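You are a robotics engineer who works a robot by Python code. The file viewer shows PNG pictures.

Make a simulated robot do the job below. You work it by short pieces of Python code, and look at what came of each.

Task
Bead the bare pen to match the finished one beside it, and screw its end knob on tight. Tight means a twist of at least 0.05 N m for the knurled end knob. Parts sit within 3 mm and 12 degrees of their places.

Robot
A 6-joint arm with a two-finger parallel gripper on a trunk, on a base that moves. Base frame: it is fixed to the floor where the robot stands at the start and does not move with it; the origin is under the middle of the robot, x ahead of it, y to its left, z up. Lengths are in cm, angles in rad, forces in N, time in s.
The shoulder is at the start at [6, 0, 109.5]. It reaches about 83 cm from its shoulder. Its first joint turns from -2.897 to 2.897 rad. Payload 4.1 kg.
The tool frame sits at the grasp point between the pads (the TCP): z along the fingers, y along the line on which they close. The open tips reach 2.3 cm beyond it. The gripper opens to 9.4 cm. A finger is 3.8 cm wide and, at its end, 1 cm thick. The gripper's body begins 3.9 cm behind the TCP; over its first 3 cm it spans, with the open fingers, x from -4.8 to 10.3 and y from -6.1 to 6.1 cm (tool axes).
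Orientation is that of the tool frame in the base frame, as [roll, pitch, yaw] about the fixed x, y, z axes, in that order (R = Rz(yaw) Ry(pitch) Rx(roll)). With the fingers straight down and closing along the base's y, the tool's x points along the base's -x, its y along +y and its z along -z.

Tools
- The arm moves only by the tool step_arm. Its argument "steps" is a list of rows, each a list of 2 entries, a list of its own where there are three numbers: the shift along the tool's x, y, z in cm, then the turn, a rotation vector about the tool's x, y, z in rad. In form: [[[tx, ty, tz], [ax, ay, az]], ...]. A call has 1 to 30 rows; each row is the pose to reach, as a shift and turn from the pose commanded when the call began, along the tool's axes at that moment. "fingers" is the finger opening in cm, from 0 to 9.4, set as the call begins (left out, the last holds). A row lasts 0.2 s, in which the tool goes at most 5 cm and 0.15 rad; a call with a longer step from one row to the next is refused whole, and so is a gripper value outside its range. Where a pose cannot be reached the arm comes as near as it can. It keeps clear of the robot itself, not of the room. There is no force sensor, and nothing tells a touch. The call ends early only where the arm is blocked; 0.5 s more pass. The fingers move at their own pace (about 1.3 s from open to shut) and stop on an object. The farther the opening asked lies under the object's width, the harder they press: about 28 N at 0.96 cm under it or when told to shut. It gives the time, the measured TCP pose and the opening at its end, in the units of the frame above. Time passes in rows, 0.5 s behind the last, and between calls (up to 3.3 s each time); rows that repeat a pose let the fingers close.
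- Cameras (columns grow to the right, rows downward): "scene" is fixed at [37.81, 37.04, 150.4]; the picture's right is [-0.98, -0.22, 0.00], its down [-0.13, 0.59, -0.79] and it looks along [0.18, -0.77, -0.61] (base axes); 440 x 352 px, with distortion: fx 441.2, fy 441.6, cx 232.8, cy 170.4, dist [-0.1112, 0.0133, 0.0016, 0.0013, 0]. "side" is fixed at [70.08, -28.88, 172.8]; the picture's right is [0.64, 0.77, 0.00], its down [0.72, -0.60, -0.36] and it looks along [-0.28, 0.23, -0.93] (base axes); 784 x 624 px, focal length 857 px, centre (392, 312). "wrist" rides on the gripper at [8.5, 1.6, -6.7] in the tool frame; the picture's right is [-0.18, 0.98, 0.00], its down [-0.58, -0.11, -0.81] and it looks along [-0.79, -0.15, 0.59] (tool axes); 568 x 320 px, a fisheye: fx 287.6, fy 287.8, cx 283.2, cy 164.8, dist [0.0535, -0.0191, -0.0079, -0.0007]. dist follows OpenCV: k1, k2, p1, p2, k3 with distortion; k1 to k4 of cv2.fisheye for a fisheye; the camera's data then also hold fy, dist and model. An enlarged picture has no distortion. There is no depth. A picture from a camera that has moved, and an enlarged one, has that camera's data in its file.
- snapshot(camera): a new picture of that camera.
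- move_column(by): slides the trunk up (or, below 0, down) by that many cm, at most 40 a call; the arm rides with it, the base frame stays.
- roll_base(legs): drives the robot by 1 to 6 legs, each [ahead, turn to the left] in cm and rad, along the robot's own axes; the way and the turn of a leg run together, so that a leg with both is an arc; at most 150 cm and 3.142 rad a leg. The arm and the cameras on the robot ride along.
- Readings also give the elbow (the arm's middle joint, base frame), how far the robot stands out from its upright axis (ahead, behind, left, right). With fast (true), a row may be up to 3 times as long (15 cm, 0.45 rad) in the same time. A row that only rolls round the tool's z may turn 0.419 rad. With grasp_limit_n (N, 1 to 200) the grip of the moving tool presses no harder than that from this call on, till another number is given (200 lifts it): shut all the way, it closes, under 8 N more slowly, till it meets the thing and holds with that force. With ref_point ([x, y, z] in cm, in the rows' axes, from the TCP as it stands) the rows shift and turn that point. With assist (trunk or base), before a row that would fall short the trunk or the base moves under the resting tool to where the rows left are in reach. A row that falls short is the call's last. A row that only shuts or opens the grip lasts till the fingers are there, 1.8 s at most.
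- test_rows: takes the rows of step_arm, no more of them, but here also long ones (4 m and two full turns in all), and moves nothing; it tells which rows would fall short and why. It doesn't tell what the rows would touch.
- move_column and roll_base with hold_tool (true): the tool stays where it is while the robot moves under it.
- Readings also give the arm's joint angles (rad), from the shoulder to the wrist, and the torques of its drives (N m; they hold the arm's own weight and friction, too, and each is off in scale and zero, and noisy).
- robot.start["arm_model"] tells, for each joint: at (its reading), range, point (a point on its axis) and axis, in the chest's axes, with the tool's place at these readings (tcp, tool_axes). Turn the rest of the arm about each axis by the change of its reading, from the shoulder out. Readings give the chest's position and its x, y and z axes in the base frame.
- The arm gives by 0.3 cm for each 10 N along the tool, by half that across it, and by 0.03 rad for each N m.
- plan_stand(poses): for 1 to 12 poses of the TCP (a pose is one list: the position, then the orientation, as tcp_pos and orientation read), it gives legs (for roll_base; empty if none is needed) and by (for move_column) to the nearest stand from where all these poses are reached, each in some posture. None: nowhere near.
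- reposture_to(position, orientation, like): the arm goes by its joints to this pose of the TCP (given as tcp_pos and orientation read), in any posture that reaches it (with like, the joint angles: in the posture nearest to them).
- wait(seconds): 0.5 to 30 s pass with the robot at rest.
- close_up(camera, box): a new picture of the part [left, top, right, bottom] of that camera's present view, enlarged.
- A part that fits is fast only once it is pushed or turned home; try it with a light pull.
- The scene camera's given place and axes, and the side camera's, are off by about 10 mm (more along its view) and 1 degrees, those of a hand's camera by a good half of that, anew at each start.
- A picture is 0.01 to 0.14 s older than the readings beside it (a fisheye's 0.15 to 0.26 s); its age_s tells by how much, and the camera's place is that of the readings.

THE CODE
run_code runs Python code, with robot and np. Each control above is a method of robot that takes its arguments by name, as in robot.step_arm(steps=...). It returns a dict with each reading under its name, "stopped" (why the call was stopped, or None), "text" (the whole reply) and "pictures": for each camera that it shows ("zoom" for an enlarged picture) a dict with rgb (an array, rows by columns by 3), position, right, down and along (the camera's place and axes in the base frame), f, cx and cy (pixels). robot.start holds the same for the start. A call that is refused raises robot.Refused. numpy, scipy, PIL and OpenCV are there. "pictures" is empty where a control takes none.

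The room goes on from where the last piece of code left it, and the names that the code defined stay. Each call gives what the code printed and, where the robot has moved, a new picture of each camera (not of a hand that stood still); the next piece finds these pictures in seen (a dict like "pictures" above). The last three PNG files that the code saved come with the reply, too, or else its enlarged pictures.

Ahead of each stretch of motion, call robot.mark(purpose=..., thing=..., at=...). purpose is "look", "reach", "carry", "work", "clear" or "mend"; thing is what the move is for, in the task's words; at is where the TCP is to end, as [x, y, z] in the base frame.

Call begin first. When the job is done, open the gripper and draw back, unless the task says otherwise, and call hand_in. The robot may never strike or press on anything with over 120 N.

Request:
begin()

```text
The code runs in /workdir/runs/start0.
t: 0.0
tcp_pos: [34.88, -20.23, 125.57]
orientation: [-3.14, 0.0, 3.141]
finger_gap: 9.41
joint angles: [0.611, -0.068, 0.0, 1.674, 0.0, 1.538, -0.611]
joint torques: [0.34, -7.79, -0.04, -7.56, -0.04, 0.14, -0.02]
elbow: [7.29, -0.65, 140.93]
trunk travel left (down, up): [-52.5, 6.5]
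robot x, y, heading: [0.14, -0.07, -0.003]
stands out: [40.1, 25.5, 26.8, 26.8]
chest position: [-0.01, -0.11, 109.61]
chest axes: [[1.0, 0.0, 0.0], [0.0, 1.0, 0.0], [0.0, 0.0, 1.0]]
at 0 s; pictures: scene, wrist, side
```

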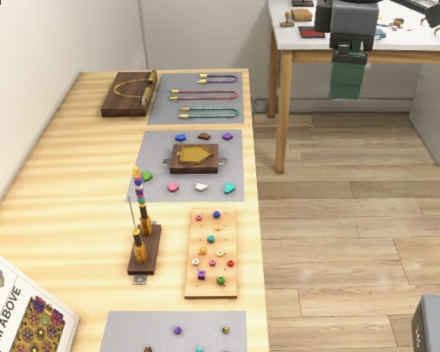

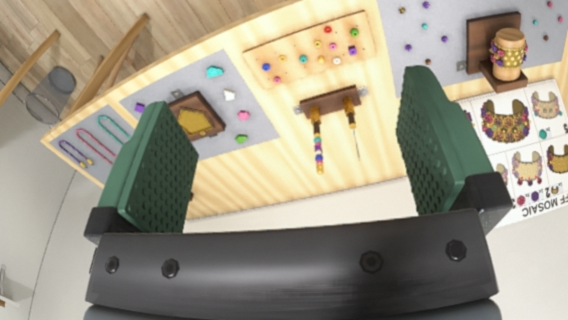

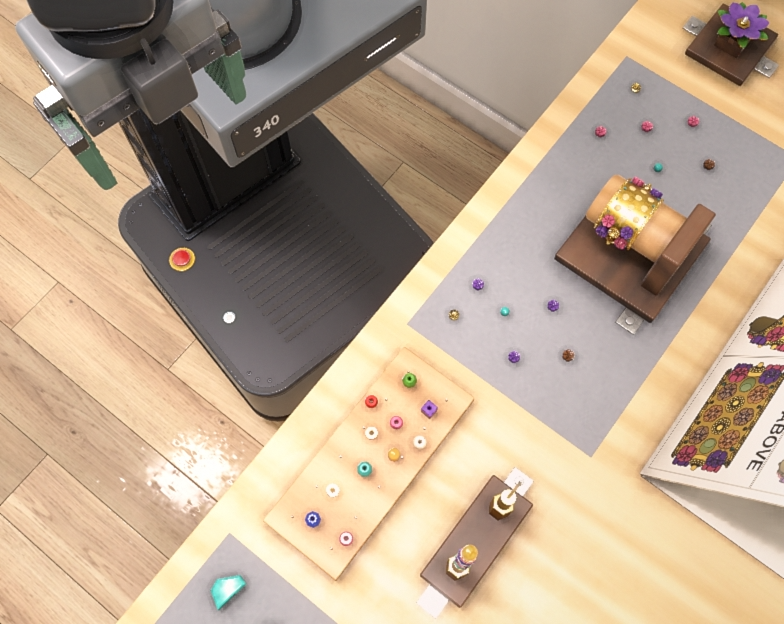

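```python
print(robot.start.keys())
for k,v in robot.start.items():
    if k not in('pictures',): print(k, v)
for c,p in robot.start['pictures'].items():
    print(c,{k:v for k,v in p.items() if k!='rgb'})
import PIL.Image as I
def save(p,n): I.fromarray(p['rgb']).save(n)
r=robot.close_up(camera='scene',box=[110,160,180,290]); z1=r['pictures']['zoom']; print(r['text']); save(z1,'a.png')
r=robot.close_up(camera='side',box=[260,340,480,580]); z2=r['pictures']['zoom']; save(z2,'b.png')
r=robot.close_up(camera='side',box=[410,460,550,620]); z3=r['pictures']['zoom']; save(z3,'c.png')
print({k:v for k,v in z3.items() if k!='rgb'},z3['rgb'].shape)
```

```text
dict_keys(['stopped', 'text', 't', 'tcp_pos', 'orientation', 'finger_gap', 'joint angles', 'joint torques', 'elbow', 'trunk travel left (down, up)', 'robot x, y, heading', 'stands out', 'chest position', 'chest axes', 'pictures', 'arm_model'])
stopped None
text t: 0.0
tcp_pos: [34.88, -20.23, 125.57]
orientation: [-3.14, 0.0, 3.141]
finger_gap: 9.41
joint angles: [0.611, -0.068, 0.0, 1.674, 0.0, 1.538, -0.611]
joint torques: [0.34, -7.79, -0.04, -7.56, -0.04, 0.14, -0.02]
elbow: [7.29, -0.65, 140.93]
trunk travel left (down, up): [-52.5, 6.5]
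robot x, y, heading: [0.14, -0.07, -0.003]
stands out: [40.1, 25.5, 26.8, 26.8]
chest position: [-0.01, -0.11, 109.61]
chest axes: [[1.0, 0.0, 0.0], [0.0, 1.0, 0.0], [0.0, 0.0, 1.0]]
t 0.0
tcp_pos [34.88, -20.23, 125.57]
orientation [-3.14, 0.0, 3.141]
finger_gap 9.41
joint angles [0.611, -0.068, 0.0, 1.674, 0.0, 1.538, -0.611]
joint torques [0.34, -7.79, -0.04, -7.56, -0.04, 0.14, -0.02]
elbow [7.29, -0.65, 140.93]
trunk travel left (down, up) [-52.5, 6.5]
robot x, y, heading [0.14, -0.07, -0.003]
stands out [40.1, 25.5, 26.8, 26.8]
chest position [-0.01, -0.11, 109.61]
chest axes [[1.0, 0.0, 0.0], [0.0, 1.0, 0.0], [0.0, 0.0, 1.0]]
arm_model {'at': [0.61034, -0.06842, 0.0, 1.67307, 0.0, 1.53694, -0.61052], 'range': [[-2.86234, 2.86234], [-1.46608, 2.05949], [0.0, 0.0], [0.03491, 2.56563], [-2.86234, 2.86234], [-2.00713, 2.00713], [-3.00197, 3.00197]], 'point': [[6.0, 0.0, -16.08], [6.0, 0.0, 0.01], [5.48, 0.36, 9.35], [7.21, -0.85, 31.4], [16.14, -7.1, 34.66], [34.9, -20.22, 33.88], [34.9, -20.22, 26.88]], 'axis': [[0.0, 0.0, -1.0], [0.5732, 0.8194, 0.0], [0.0, 0.0, 0.0], [0.5732, 0.8194, 0.0], [0.819, -0.5729, -0.0337], [0.5732, 0.8194, 0.0], [0.0, -0.0001, -1.0]], 'slides': [False, False, False, False, False, False, False], 'tcp': [34.9, -20.22, 16.18], 'tool_axes': [[-1.0, -0.0001, 0.0], [-0.0001, 1.0, -0.0001], [0.0, -0.0001, -1.0]]}
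scene {'position': array([ 37.81,  37.04, 150.4 ]), 'right': array([-0.9754, -0.2205,  0.    ]), 'down': array([-0.1339,  0.5924, -0.7944]), 'along': array([ 0.1752, -0.7749, -0.6073]), 'f': 441.2, 'cx': 232.8, 'cy': 170.4, 'fy': 441.6, 'dist': array([-0.1112,  0.0133,  0.0016,  0.0013,  0.    ]), 'model': 'radial', 'age_s': 0.087}
wrist {'position': array([ 26.52, -18.71, 132.27]), 'right': array([1.827e-01, 9.831e-01, 2.000e-04]), 'down': array([ 0.5826, -0.1085,  0.8055]), 'along': array([ 0.792 , -0.1472, -0.5925]), 'f': 287.6, 'cx': 283.2, 'cy': 164.8, 'fy': 287.8, 'dist': array([ 0.0535, -0.0191, -0.0079, -0.0007]), 'model': 'fisheye', 'age_s': 0.221}
side {'position': array([ 70.08, -28.88, 172.8 ]), 'right': array([0.6406, 0.7679, 0.    ]), 'down': array([ 0.7168, -0.598 , -0.3585]), 'along': array([-0.2753,  0.2297, -0.9335]), 'f': 857.2, 'cx': 392.0, 'cy': 312.0, 'age_s': 0.095}
2.66 times; it has an f, cx and cy of its own
{'position': array([ 70.08, -28.88, 172.8 ]), 'right': array([0.6406, 0.7679, 0.    ]), 'down': array([ 0.7168, -0.598 , -0.3585]), 'along': array([-0.2753,  0.2297, -0.9335]), 'f': 3343.1, 'cx': 48.8, 'cy': -577.2, 'age_s': 0.095} (624, 784, 3)
at 0 s; pictures: a.png, b.png, c.png
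```

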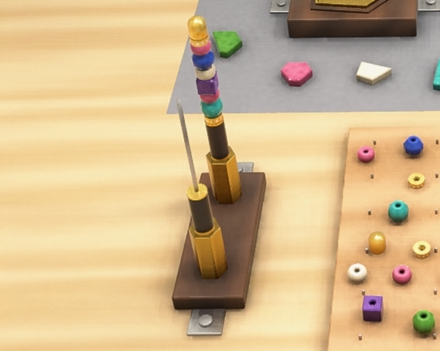

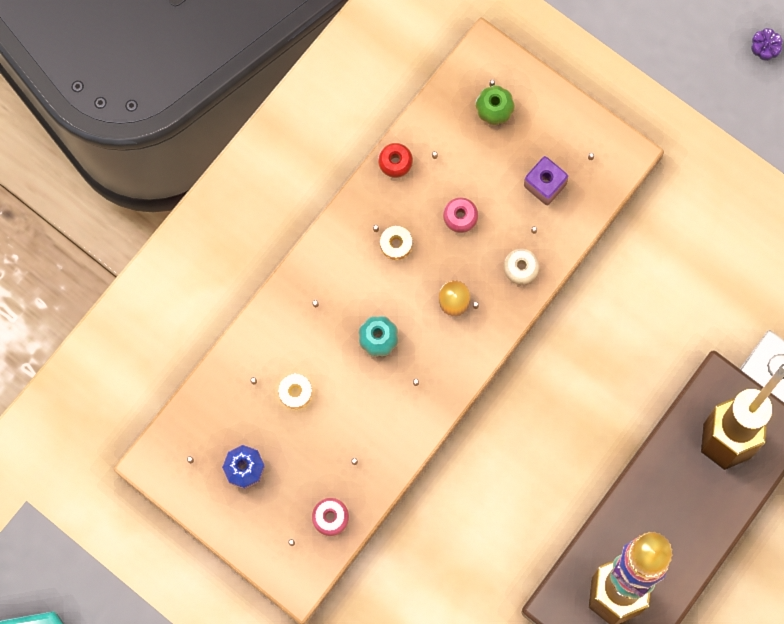

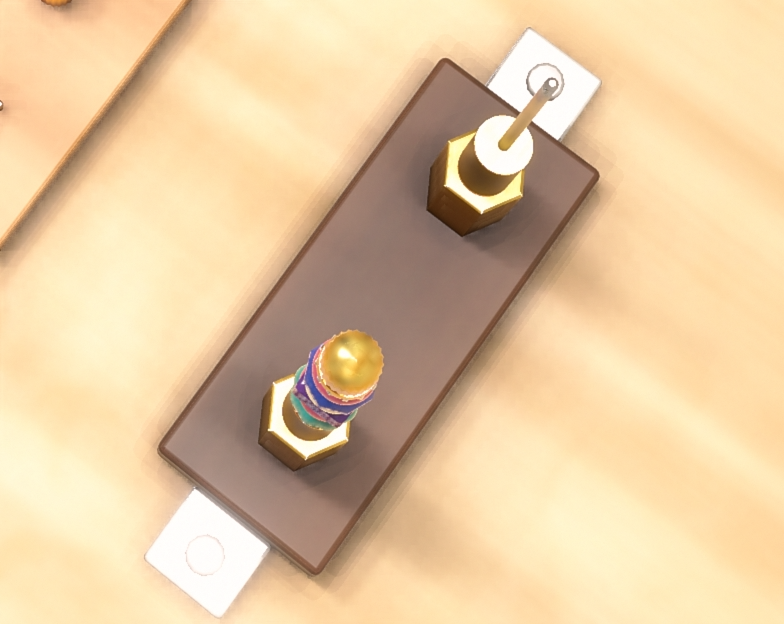

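```python
def zoom(cam,box,n=None,scale=1):
    r=robot.close_up(camera=cam,box=box); z=r['pictures']['zoom']
    if n:
        im=I.fromarray(z['rgb'])
        if scale!=1: im=im.resize((int(im.width*scale),int(im.height*scale)),I.LANCZOS)
        im.save(n)
    print(n,r['text'],z['rgb'].shape,z['f'],z['cx'],z['cy'])
    return z
z4=zoom('scene',[115,162,170,216],'a.png',2.5)
z5=zoom('scene',[180,205,250,261],'b.png',2.5)
z6=zoom('scene',[180,245,250,301],'c.png',2.5)
```

```text
a.png 6.44 times; it has an f, cx and cy of its own (351, 440, 3) 2839.3 805.3 54.9
b.png 6.21 times; it has an f, cx and cy of its own (351, 440, 3) 2740.8 331.3 -214.8
c.png 6.14 times; it has an f, cx and cy of its own (351, 440, 3) 2710.9 330.9 -459.2
at 0 s; pictures: a.png, b.png, c.png
```

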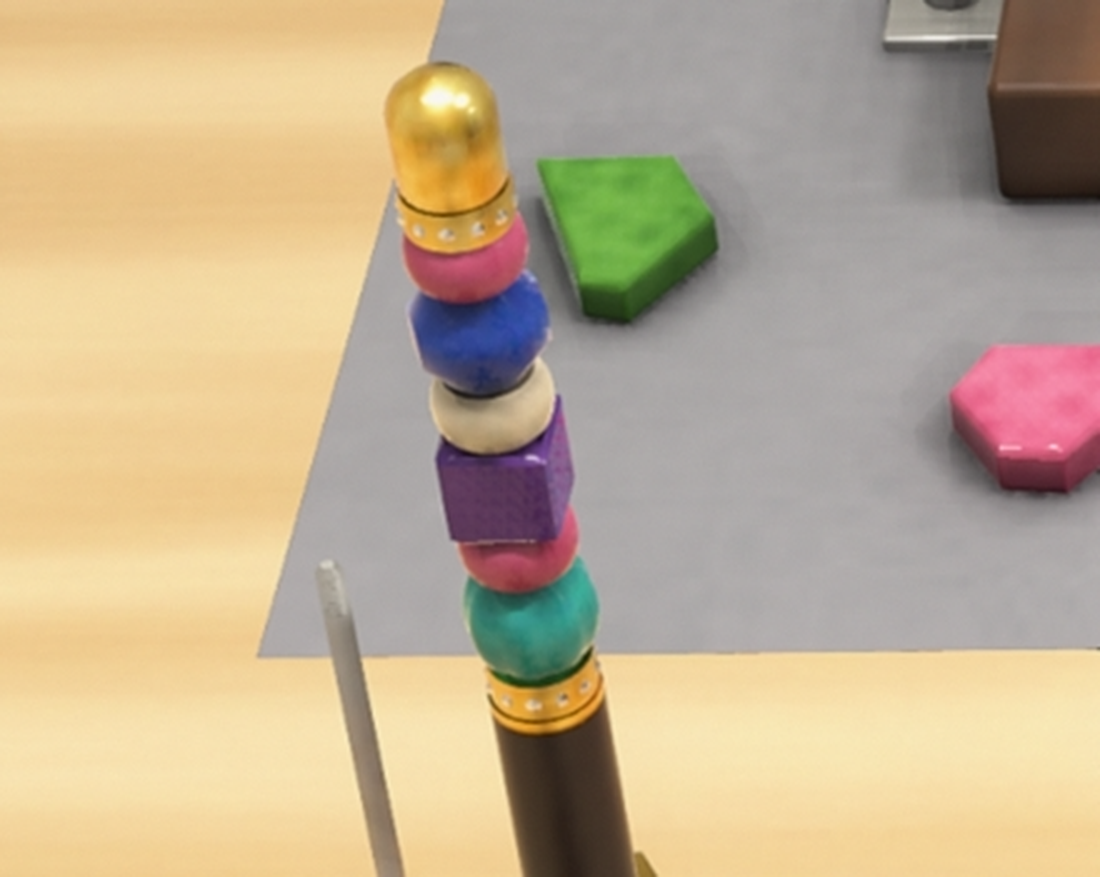

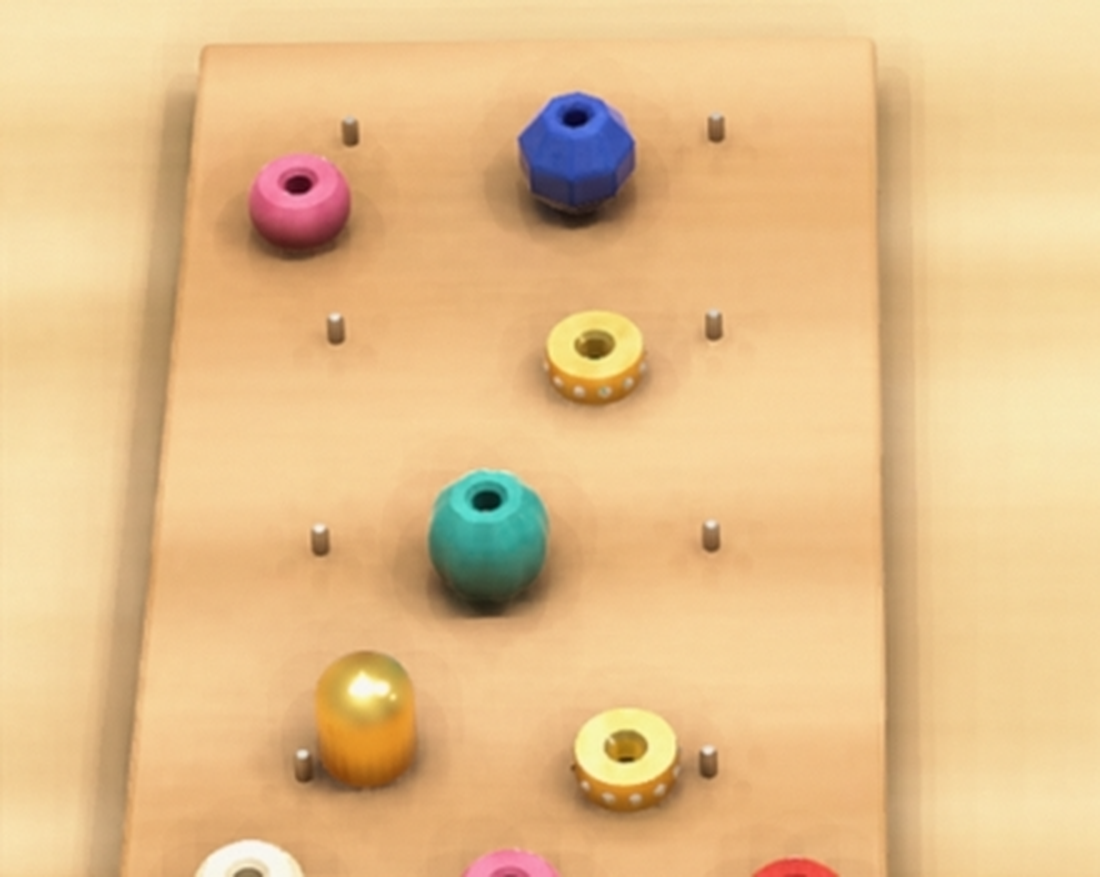

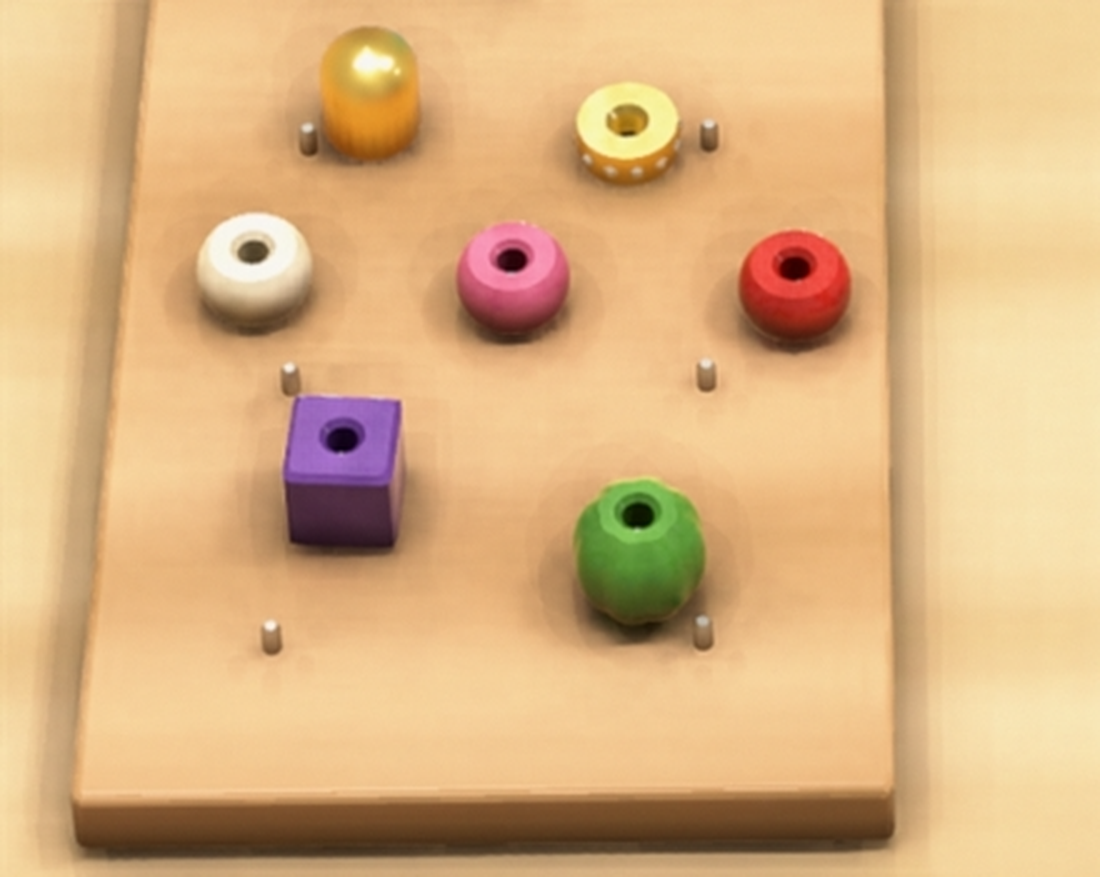

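```python
z7=zoom('wrist',[280,85,400,180],'a.png',2)
z8=zoom('scene',[110,192,175,270],'b.png',2.5)
z9=zoom('wrist',[235,5,385,95],'c.png',2)
print({k:v for k,v in z7.items() if k!='rgb'})
print({k:v for k,v in z9.items() if k!='rgb'})
print({k:v for k,v in z8.items() if k!='rgb'})
```

```text
a.png 4.41 times; it has an f, cx and cy of its own (568, 568, 3) 1268.8 14.0 437.7
b.png 4.43 times; it has an f, cx and cy of its own (351, 440, 3) 1952.4 624.0 -95.8
c.png 3.34 times; it has an f, cx and cy of its own (568, 568, 3) 960.2 178.2 707.8
{'position': array([ 26.52, -18.71, 132.27]), 'right': array([1.827e-01, 9.831e-01, 2.000e-04]), 'down': array([ 0.5826, -0.1085,  0.8055]), 'along': array([ 0.792 , -0.1472, -0.5925]), 'f': 1268.8, 'cx': 14.0, 'cy': 437.7, 'age_s': 0.221}
{'position': array([ 26.52, -18.71, 132.27]), 'right': array([1.827e-01, 9.831e-01, 2.000e-04]), 'down': array([ 0.5826, -0.1085,  0.8055]), 'along': array([ 0.792 , -0.1472, -0.5925]), 'f': 960.2, 'cx': 178.2, 'cy': 707.8, 'age_s': 0.221}
{'position': array([ 37.81,  37.04, 150.4 ]), 'right': array([-0.9754, -0.2205,  0.    ]), 'down': array([-0.1339,  0.5924, -0.7944]), 'along': array([ 0.1752, -0.7749, -0.6073]), 'f': 1952.4, 'cx': 624.0, 'cy': -95.8, 'age_s': 0.087}
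at 0 s; pictures: a.png, b.png, c.png
```

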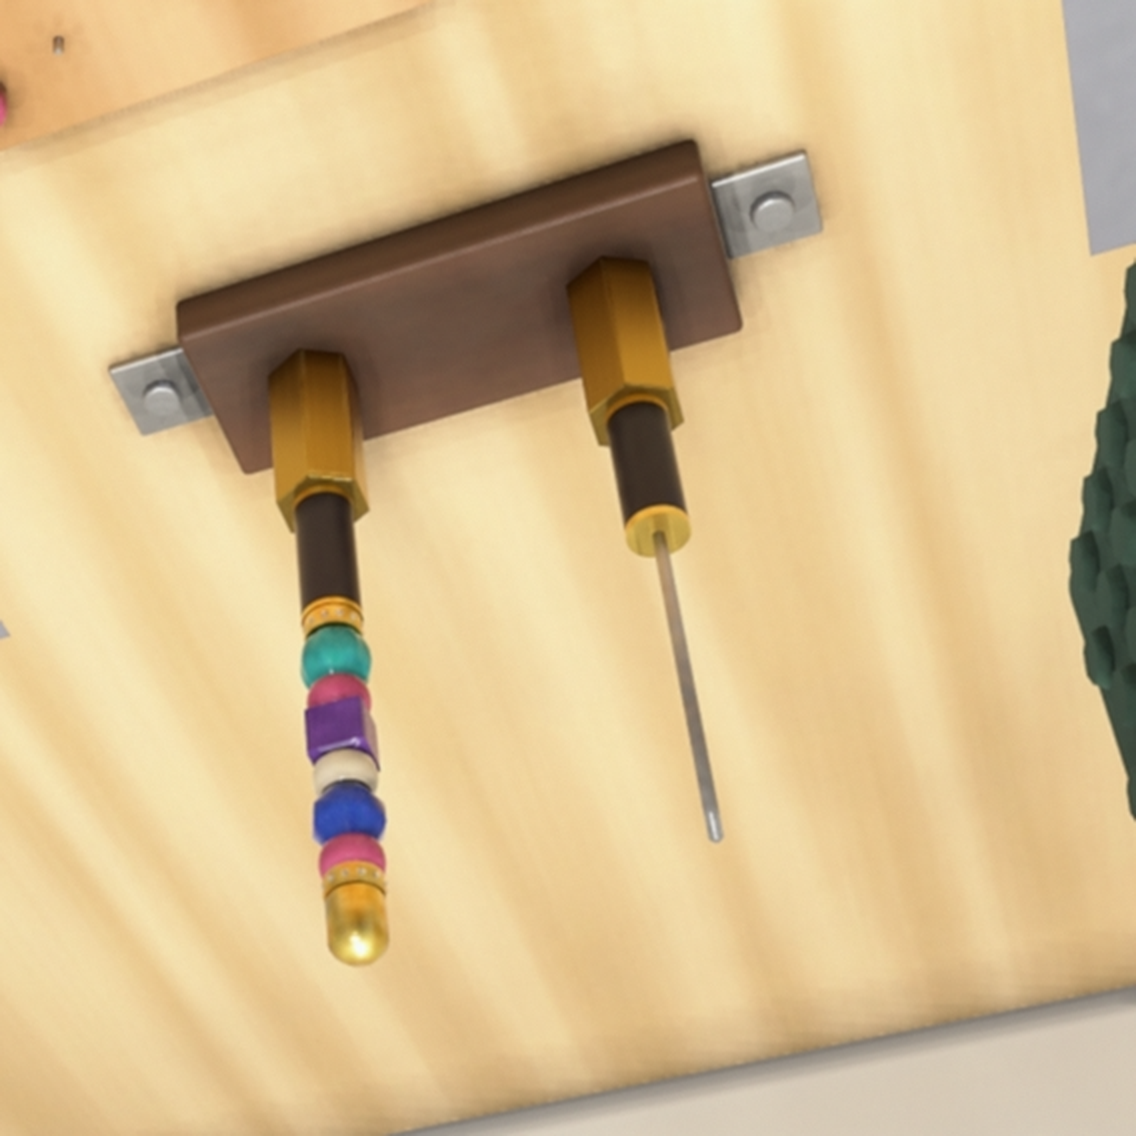

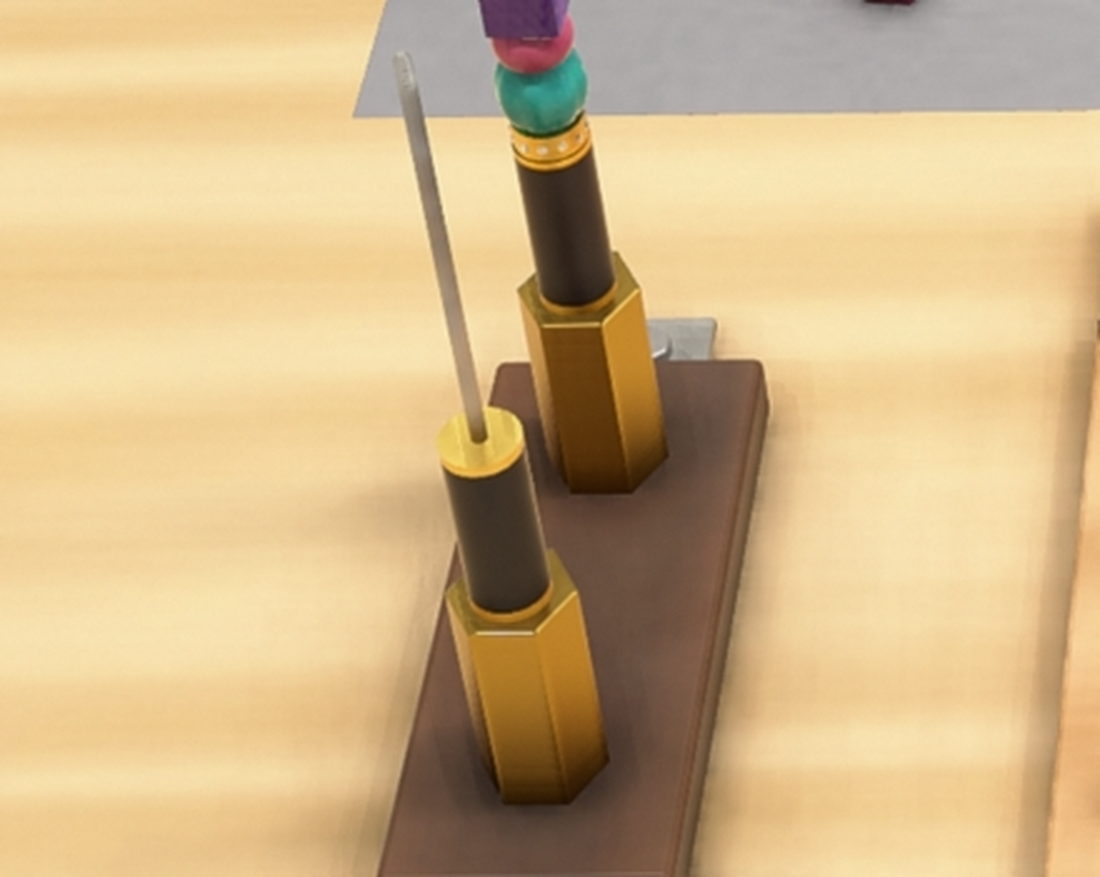

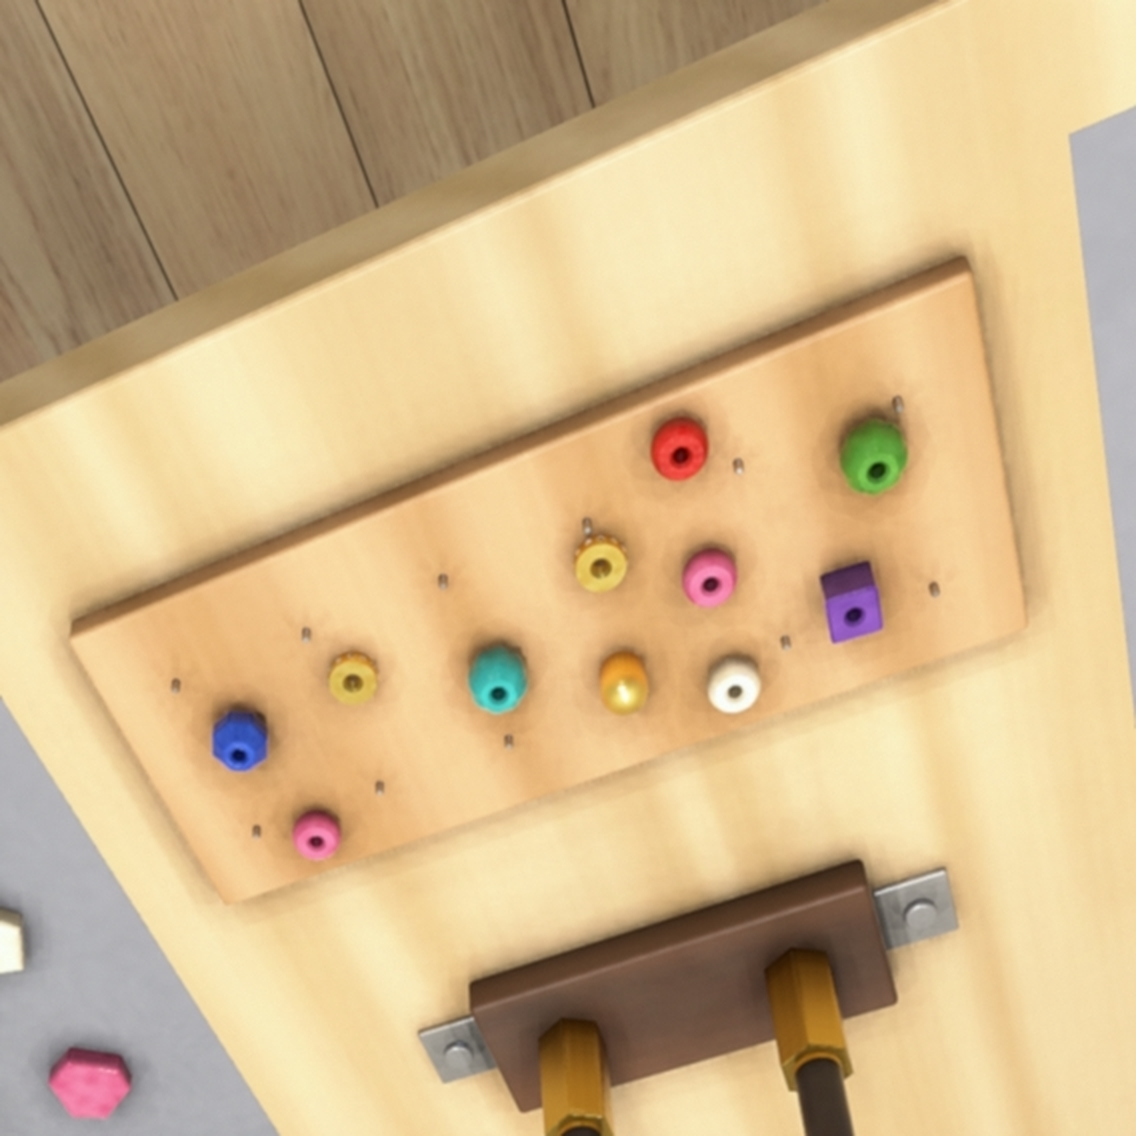

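```python
from scipy.spatial.transform import Rotation as Rot
from scipy.optimize import least_squares
def nrm(z,u,v,s=1): return np.array([(u/s-z['cx'])/z['f'],(v/s-z['cy'])/z['f']])
def camR(z):
    M=np.array([z['right'],z['down'],z['along']]).T
    U,_,Vt=np.linalg.svd(M); return U@Vt
OBS=[]  # (cam, view-key, name, xy normalised, sigma)
VIEW={}
def add(cam,key,z,s,d,sig=1.0):
    VIEW.setdefault(key,dict(cam=cam,p=np.array(z['position'],float),R=camR(z)))
    for n,(u,v) in d.items(): OBS.append((cam,key,n,nrm(z,u,v,s),sig/z['f']))
add('scene','scene',z5,2.5,dict(L0=(350,120),R0=(716,117),L1=(336,317),R1=(713,314),L2=(320,528),R2=(711,524),L3=(303,754),R3=(708,750),blue=(575,116),pinkA=(299,182),spA=(594,344),teal=(486,497),spB=(626,746)))
add('scene','scene',z6,2.5,dict(L4=(290,368),R4=(706,363),L5=(271,625),R5=(703,621),white=(253,248),pinkB=(511,256),red=(795,263),cube=(342,435),green=(637,510)))
add('scene','scene',z4,2.5,dict(tip=(328,567)))
add('scene','scene',z8,2.5,dict(rodbase=(479,438)))
add('side','side',z2,1,dict(R0=(190.5,460),L0=(291.5,542.5),R1=(253.5,380.5),L1=(354.5,461.5),R2=(315.5,303),L2=(416,381.5),R3=(376,228),L3=(476,304.5),R4=(434.5,154.5),L4=(534,229.5),R5=(492,82),L5=(591,156),blue=(243,464),pinkA=(330,515),spA=(295,390),teal=(378,333),spB=(396,241),white=(521,264),pinkB=(461,213),red=(395,158),cube=(546,177),green=(495,101)))
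add('side','side',z3,1,dict(tip=(552,84),rodbase=(504,146)))
add('wrist','w0',z9,2,dict(R0=(176,688),L0=(257,834),R1=(306,637),L1=(380,790),R2=(443,584),L2=(509,744),R3=(587,527),R4=(739,469),L4=(786,645),R5=(898,407),L5=(935,592),blue=(239,755),pinkA=(316,842),spA=(353,683),teal=(498,694),spB=(601,568),white=(735,692),pinkB=(711,585),red=(681,456),cube=(854,616),green=(877,471)))
add('wrist','w0',z7,2,dict(tip=(716,836),rodbase=(659,536)))
def tri(rays):
    A=np.zeros((3,3));b=np.zeros(3)
    for p,d in rays:
        d=d/np.linalg.norm(d);M=np.eye(3)-np.outer(d,d);A+=M;b+=M@p
    return np.linalg.solve(A,b)
def BA(verbose=True):
    names=sorted({o[2] for o in OBS})
    X0=[tri([(VIEW[o[1]]['p'],VIEW[o[1]]['R']@np.r_[o[3],1]) for o in OBS if o[2]==n]) for n in names]
    cams=['scene','side','wrist']
    def res(x):
        C={c:x[6*i:6*i+6] for i,c in enumerate(cams)}
        X=dict(zip(names,x[18:].reshape(-1,3)))
        r=[]
        P={k:(V['p']+V['R']@C[V['cam']][:3],V['R']@Rot.from_rotvec(C[V['cam']][3:]).as_matrix()) for k,V in VIEW.items()}
        for c,k,n,xy,s in OBS:
            q=P[k][1].T@(X[n]-P[k][0]); r+=list((q[:2]/q[2]-xy)/s)
        for c in cams:
            k=0.55 if c=='wrist' else 1
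            r+=list(C[c][:3]/(k*np.array([.6,.6,1.0])))+list(C[c][3:]/(k*0.012))
        pz=[X[n][2] for n in names if n[0] in 'LR']
        r+=list((np.array(pz)-np.mean(pz))/0.02)
        r+=list((X['tip'][:2]-X['rodbase'][:2])/0.03)
        return np.array(r)
    s=least_squares(res,np.r_[np.zeros(18),np.ravel(X0)])
    X=dict(zip(names,s.x[18:].reshape(-1,3)))
    if verbose:
        print('rms',np.sqrt(np.mean(s.fun**2)));print(s.x[:18].reshape(3,6).round(3))
        for n in names: print(n,X[n].round(2))
    return s,X
s,X=BA()
za=zoom('scene',[310,20,390,105],'a.png',2.5)
zb=zoom('side',[20,10,260,200],'b.png',1.5)
zc=zoom('wrist',[60,40,510,260],'c.png',2)
```

```text
rms 0.2612903969042852
[[-0.046  0.023 -0.134 -0.003  0.     0.012]
 [-0.087 -0.099  0.002  0.004 -0.003 -0.002]
 [-0.011  0.007  0.092  0.002 -0.003 -0.007]]
L0 [ 59.33 -28.    86.83]
L1 [ 58.5  -24.32  86.83]
L2 [ 57.68 -20.63  86.83]
L3 [ 56.86 -16.94  86.83]
L4 [ 56.04 -13.27  86.83]
L5 [55.22 -9.6  86.83]
R0 [ 54.48 -29.07  86.83]
R1 [ 53.66 -25.39  86.83]
R2 [ 52.84 -21.71  86.83]
R3 [ 52.02 -18.03  86.83]
R4 [ 51.2  -14.36  86.83]
R5 [ 50.37 -10.67  86.83]
blue [ 56.06 -27.65  87.85]
cube [ 54.91 -11.72  87.75]
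green [ 51.27 -11.28  87.84]
pinkA [ 59.53 -26.28  87.26]
pinkB [ 53.78 -15.14  87.26]
red [ 50.4  -15.72  87.27]
rodbase [ 67.   -12.98  94.6 ]
spA [ 55.01 -24.4   86.99]
spB [ 52.98 -17.77  86.98]
teal [ 55.47 -20.67  87.83]
tip [ 67.   -12.98 102.62]
white [ 56.86 -14.63  87.26]
a.png 3.94 times; it has an f, cx and cy of its own (351, 440, 3) 1737.7 -251.1 609.4
b.png 3.27 times; it has an f, cx and cy of its own (624, 784, 3) 2800.2 1215.2 988.2
c.png 0.95 times; it has an f, cx and cy of its own (568, 568, 3) 272.9 280.2 304.6
at 0 s; pictures: a.png, b.png, c.png
```

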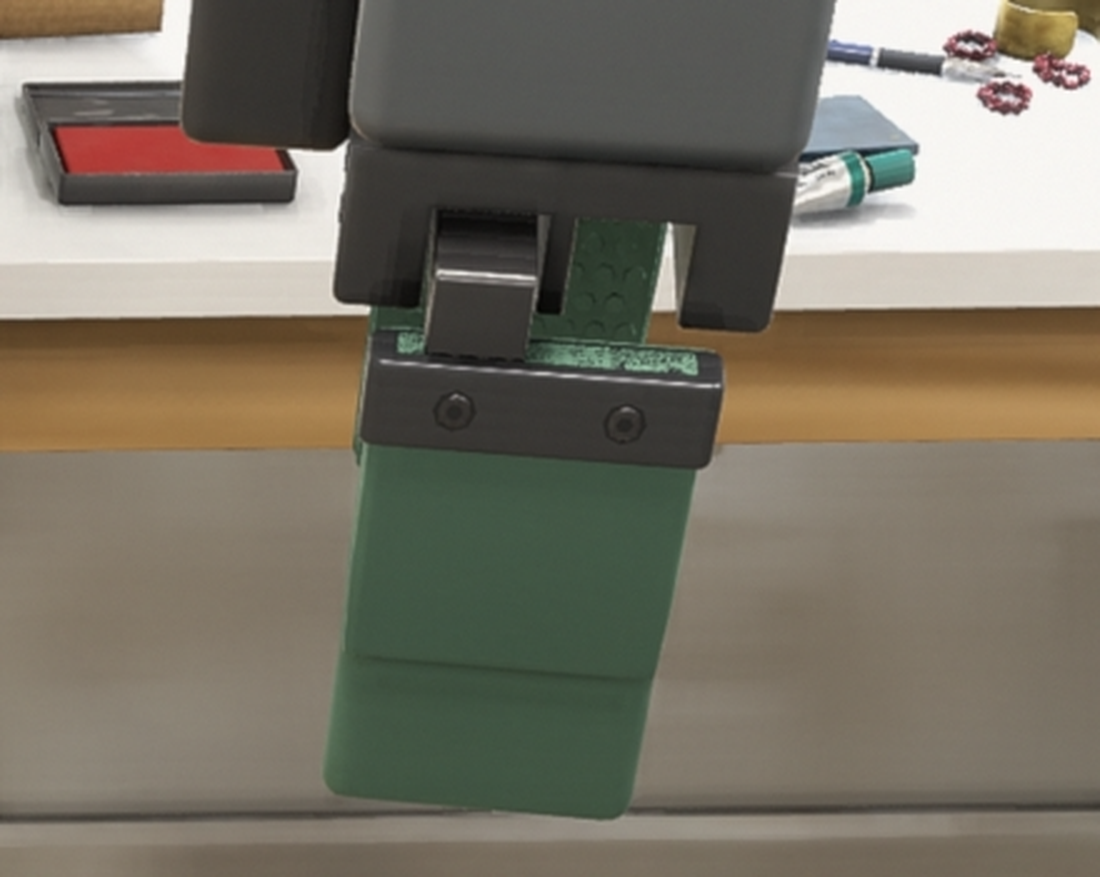

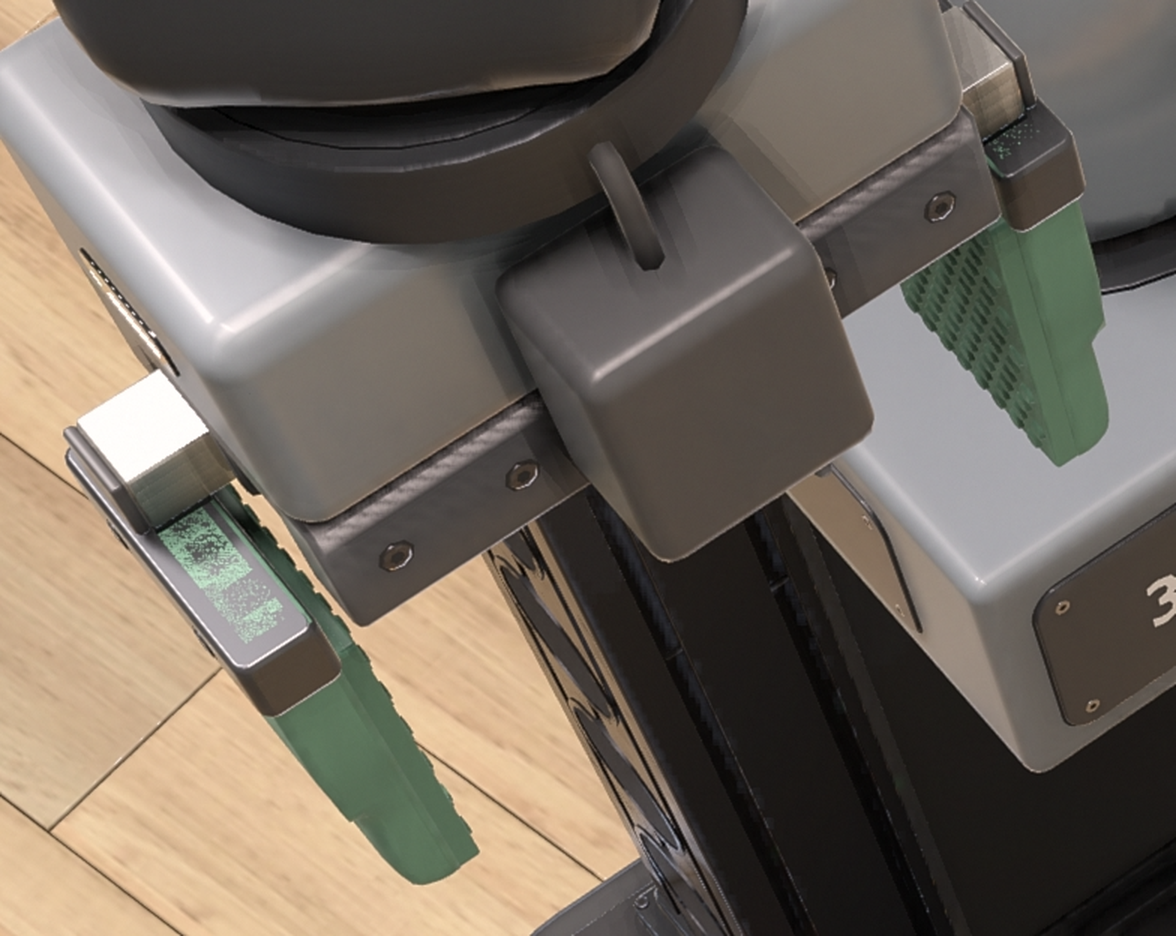

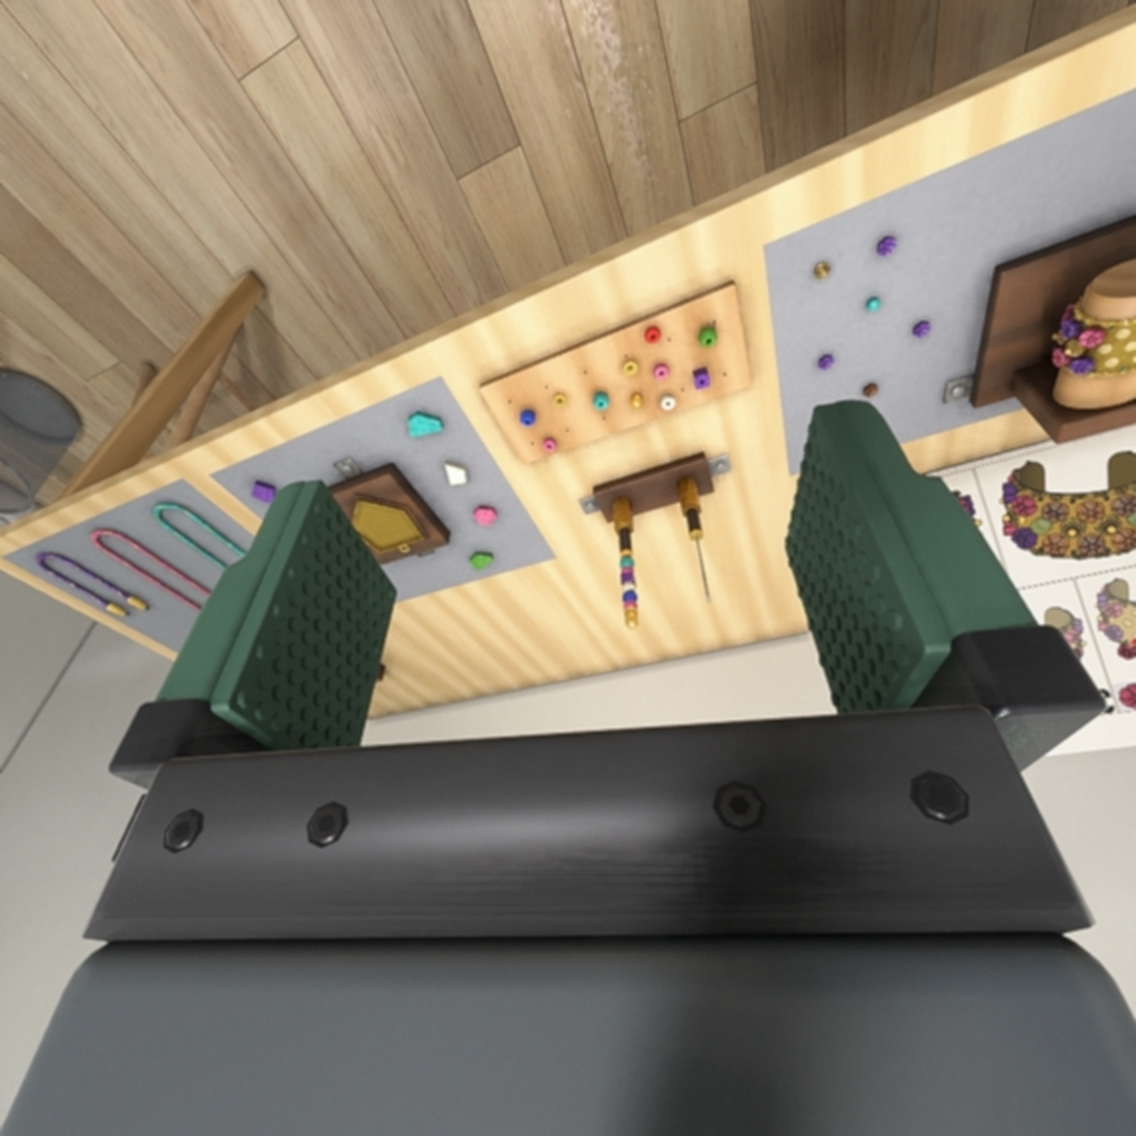

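```python
zs1=zoom('side',[355,385,455,485],'a.png',1.5)
zs2=zoom('side',[275,455,395,559],'b.png',1.5)
zs3=zoom('side',[420,520,520,600],'c.png',1.5)
```

```text
a.png 6.24 times; it has an f, cx and cy of its own (624, 784, 3) 5349.0 310.9 -455.5
b.png 6.00 times; it has an f, cx and cy of its own (624, 784, 3) 5143.3 734.0 -858.0
c.png 7.80 times; it has an f, cx and cy of its own (624, 784, 3) 6686.3 -216.4 -1622.4
at 0 s; pictures: a.png, b.png, c.png
```

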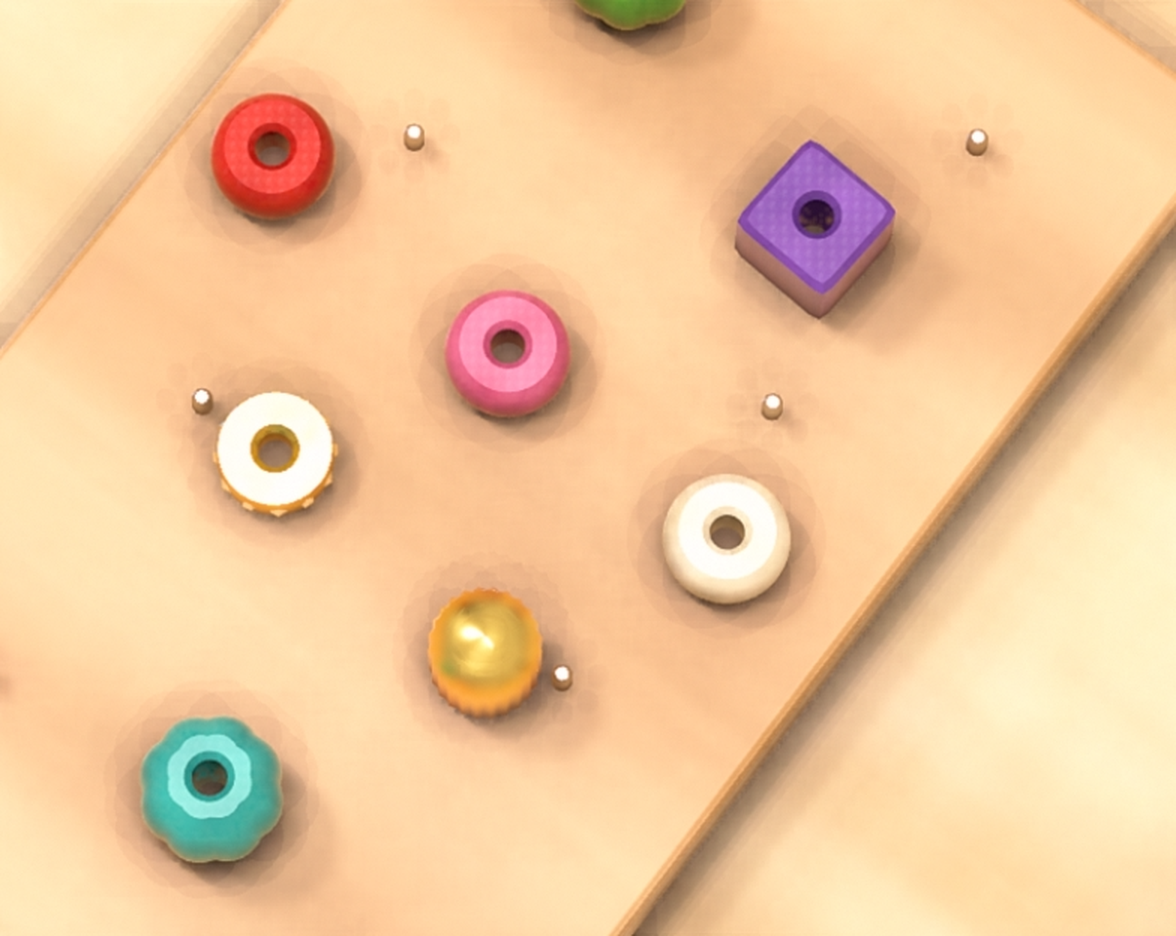

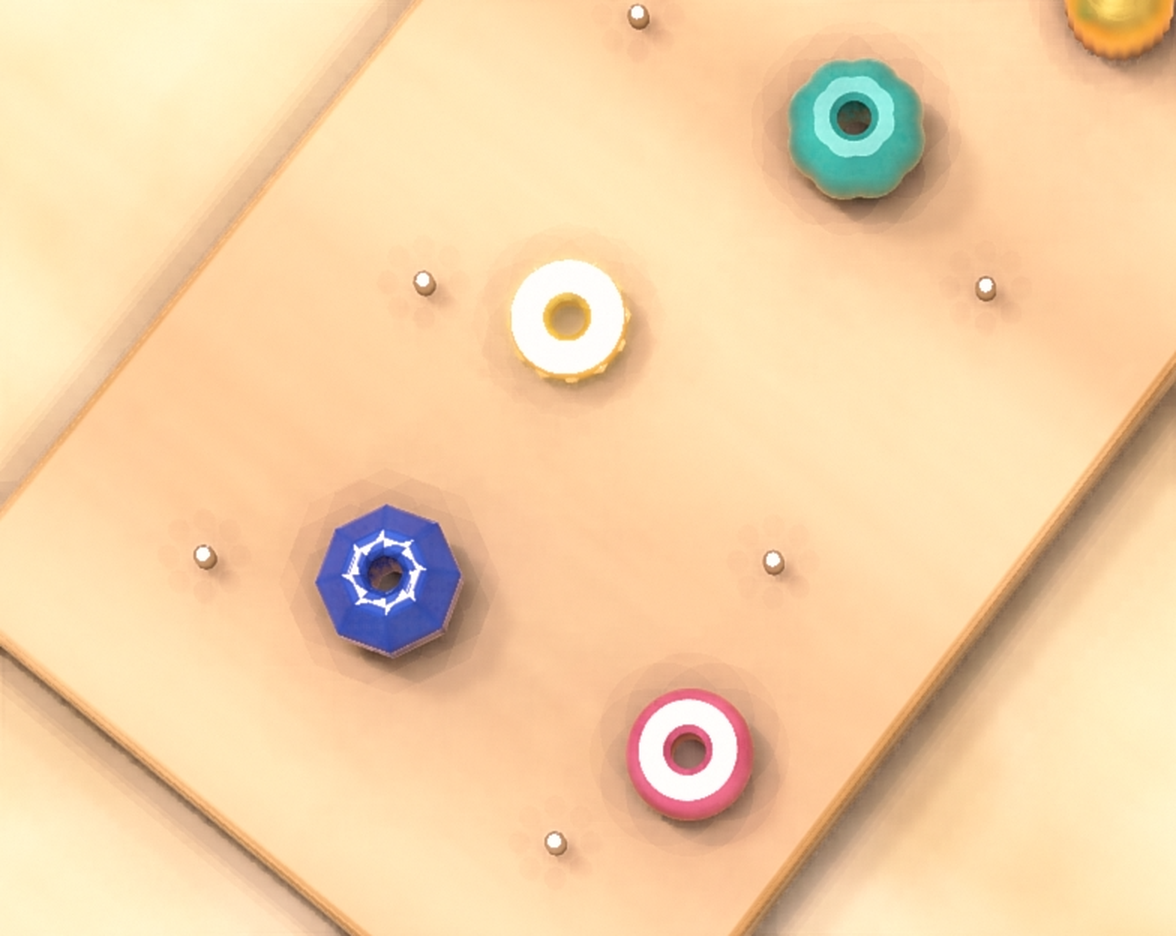

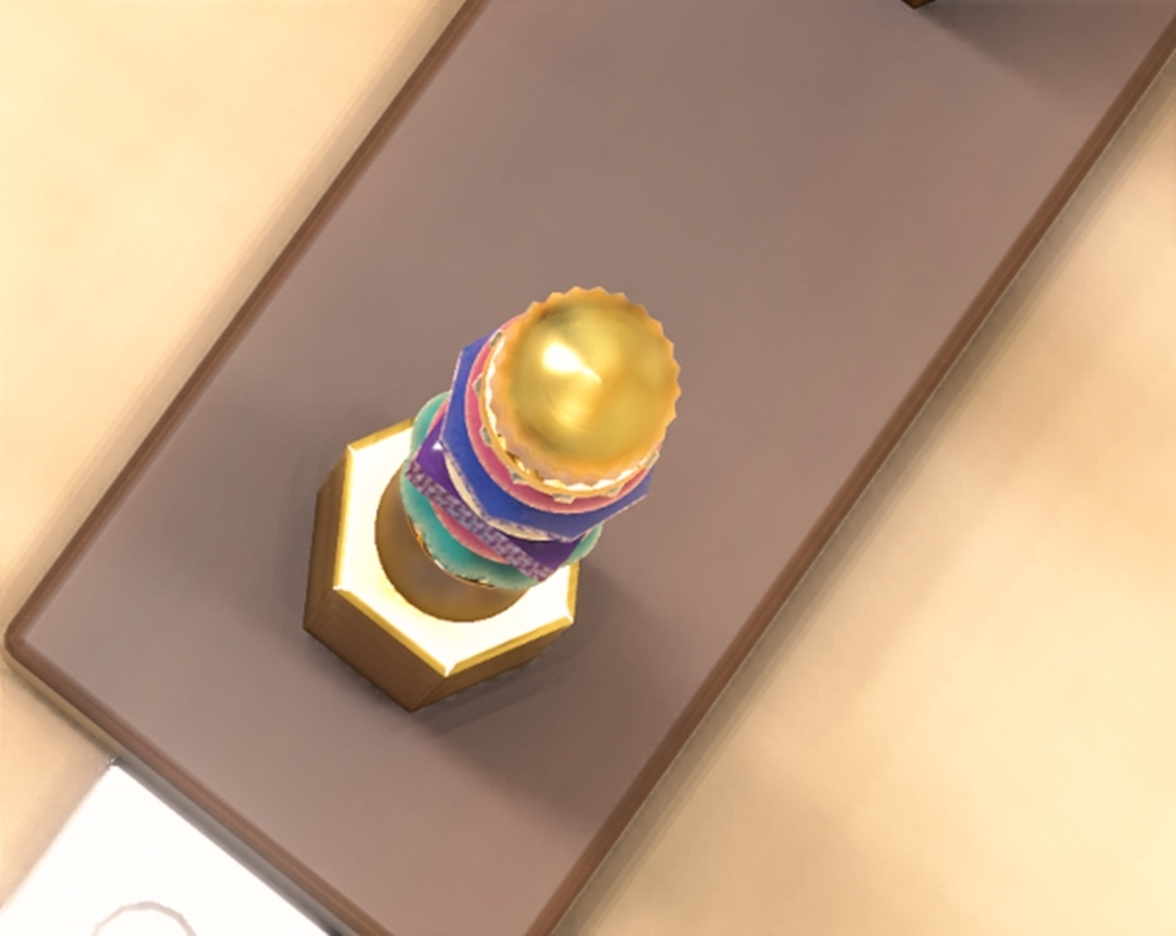

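```python
def campose(key,s):
    V=VIEW[key]; i=['scene','side','wrist'].index(V['cam']); c=s.x[6*i:6*i+6]
    return V['p']+V['R']@c[:3],V['R']@Rot.from_rotvec(c[3:]).as_matrix()
def ray(key,z,u,v,k=1):
    p,R=campose(key,s); return p,R@np.r_[nrm(z,u,v,k),1]
def atz(r,h): p,d=r; return p+d*(h-p[2])/d[2]
# board corners
print('corner',tri([ray('scene',z5,204,46,2.5),ray('side',z2,304,624),ray('w0',z9,229,903,2)]))
print('corner',tri([ray('scene',z5,873,39,2.5),ray('side',z2,118,468),ray('w0',z9,73,637,2)]))
print('corner',tri([ray('scene',z6,76,797,2.5),ray('side',z2,662,152),ray('w0',z9,1026,624,2)]))
print('corner',tri([ray('scene',z6,891,792,2.5),ray('side',z2,482,19),ray('w0',z9,968,270,2)]))
print('knob dome centre',tri([ray('scene',z5,366,699,2.5),ray('side',zs1,485,645,1.5),ray('w0',z9,625,690,2)]))
print('sample knob dome centre',tri([ray('scene',z4,441,116,2.5),ray('side',zs3,590,378,1.5),ray('w0',z7,358,935,2)]))
c=[atz(ray('side',zs1,u,v,1.5),87.72) for u,v in[(812,140),(896,212),(822,294),(737,219)]]
print(np.round(c,2)); 
for i in range(4):
    d=c[(i+1)%4]-c[i]; print(np.linalg.norm(d),np.degrees(np.arctan2(d[1],d[0]))%90)
a=atz(ray('side',zs3,412,465,1.5),98.5);b=atz(ray('side',zs3,553,568,1.5),98.5);d=b-a;print('sample cube',np.linalg.norm(d),np.degrees(np.arctan2(d[1],d[0])))
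a=atz(ray('scene',z4,437,458,2.5),98.5);b=atz(ray('scene',z4,545,458,2.5),98.5);d=a-b;print('sample cube',np.linalg.norm(d),np.degrees(np.arctan2(d[1],d[0])))
a=atz(ray('w0',z7,308,750,2),98.5);b=atz(ray('w0',z7,362,739,2),98.5);d=b-a;print('sample cube',np.linalg.norm(d),np.degrees(np.arctan2(d[1],d[0])))
cb=[atz(ray('side',zs2,u,v,1.5),87.25) for u,v in[(386,505),(438,523),(462,574),(444,628),(392,650),(338,631),(316,580),(334,528)]]
m=np.mean(cb,0);print('blue',m,[round(np.degrees(np.arctan2(*(q-m)[1::-1]))%45,1) for q in cb],[round(np.linalg.norm(q-m),2) for q in cb])
for n,zz,uv in [('spA',zs2,(567,317)),('teal',zs2,(854,116)),('pinkA',zs2,(688,750)),('blue',zs2,(385,572)),('spB',zs1,(275,448)),('pinkB',zs1,(507,344)),('white',zs1,(727,530)),('cube',zs1,(817,214))]:
    print(n,atz(ray('side',zz,*uv,1.5),X[n][2]).round(2),X[n].round(2))
```

```text
corner [ 61.85555169 -29.43669516  86.41302616]
corner [ 52.84287419 -31.40237191  86.42724906]
corner [56.83826816 -7.17657357 86.36943242]
corner [47.87592236 -9.16650018 86.31656357]
knob dome centre [ 56.17904322 -17.45219589  87.43911339]
sample knob dome centre [ 68.54080996 -19.94908271 103.01757727]
[[ 54.23 -11.18  87.72]
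 [ 55.43 -11.01  87.72]
 [ 55.61 -12.22  87.72]
 [ 54.38 -12.39  87.72]]
1.2138695510995752 8.403996590629161
1.2302668769121043 8.404815601553167
1.2396231605673802 7.762541037663738
1.21665953805241 7.19558668308828
sample cube 1.2130196171264884 14.61782652722522
sample cube 1.2337278015739168 11.628621528997499
sample cube 1.152061328399871 98.3837231509324
blue [ 56.0230008  -27.66398399  87.25      ] [np.float64(9.4), np.float64(8.6), np.float64(7.8), np.float64(9.1), np.float64(9.8), np.float64(7.4), np.float64(7.4), np.float64(9.7)] [np.float64(0.78), np.float64(0.78), np.float64(0.8), np.float64(0.82), np.float64(0.78), np.float64(0.78), np.float64(0.79), np.float64(0.81)]
spA [ 55.01 -24.42  86.99] [ 55.01 -24.4   86.99]
teal [ 55.45 -20.66  87.83] [ 55.47 -20.67  87.83]
pinkA [ 59.54 -26.3   87.26] [ 59.53 -26.28  87.26]
blue [ 56.05 -27.67  87.85] [ 56.06 -27.65  87.85]
spB [ 52.98 -17.78  86.98] [ 52.98 -17.77  86.98]
pinkB [ 53.76 -15.14  87.26] [ 53.78 -15.14  87.26]
white [ 56.86 -14.62  87.26] [ 56.86 -14.63  87.26]
cube [ 54.9  -11.69  87.75] [ 54.91 -11.72  87.75]
at 0 s; pictures: none, as the robot has not moved
```

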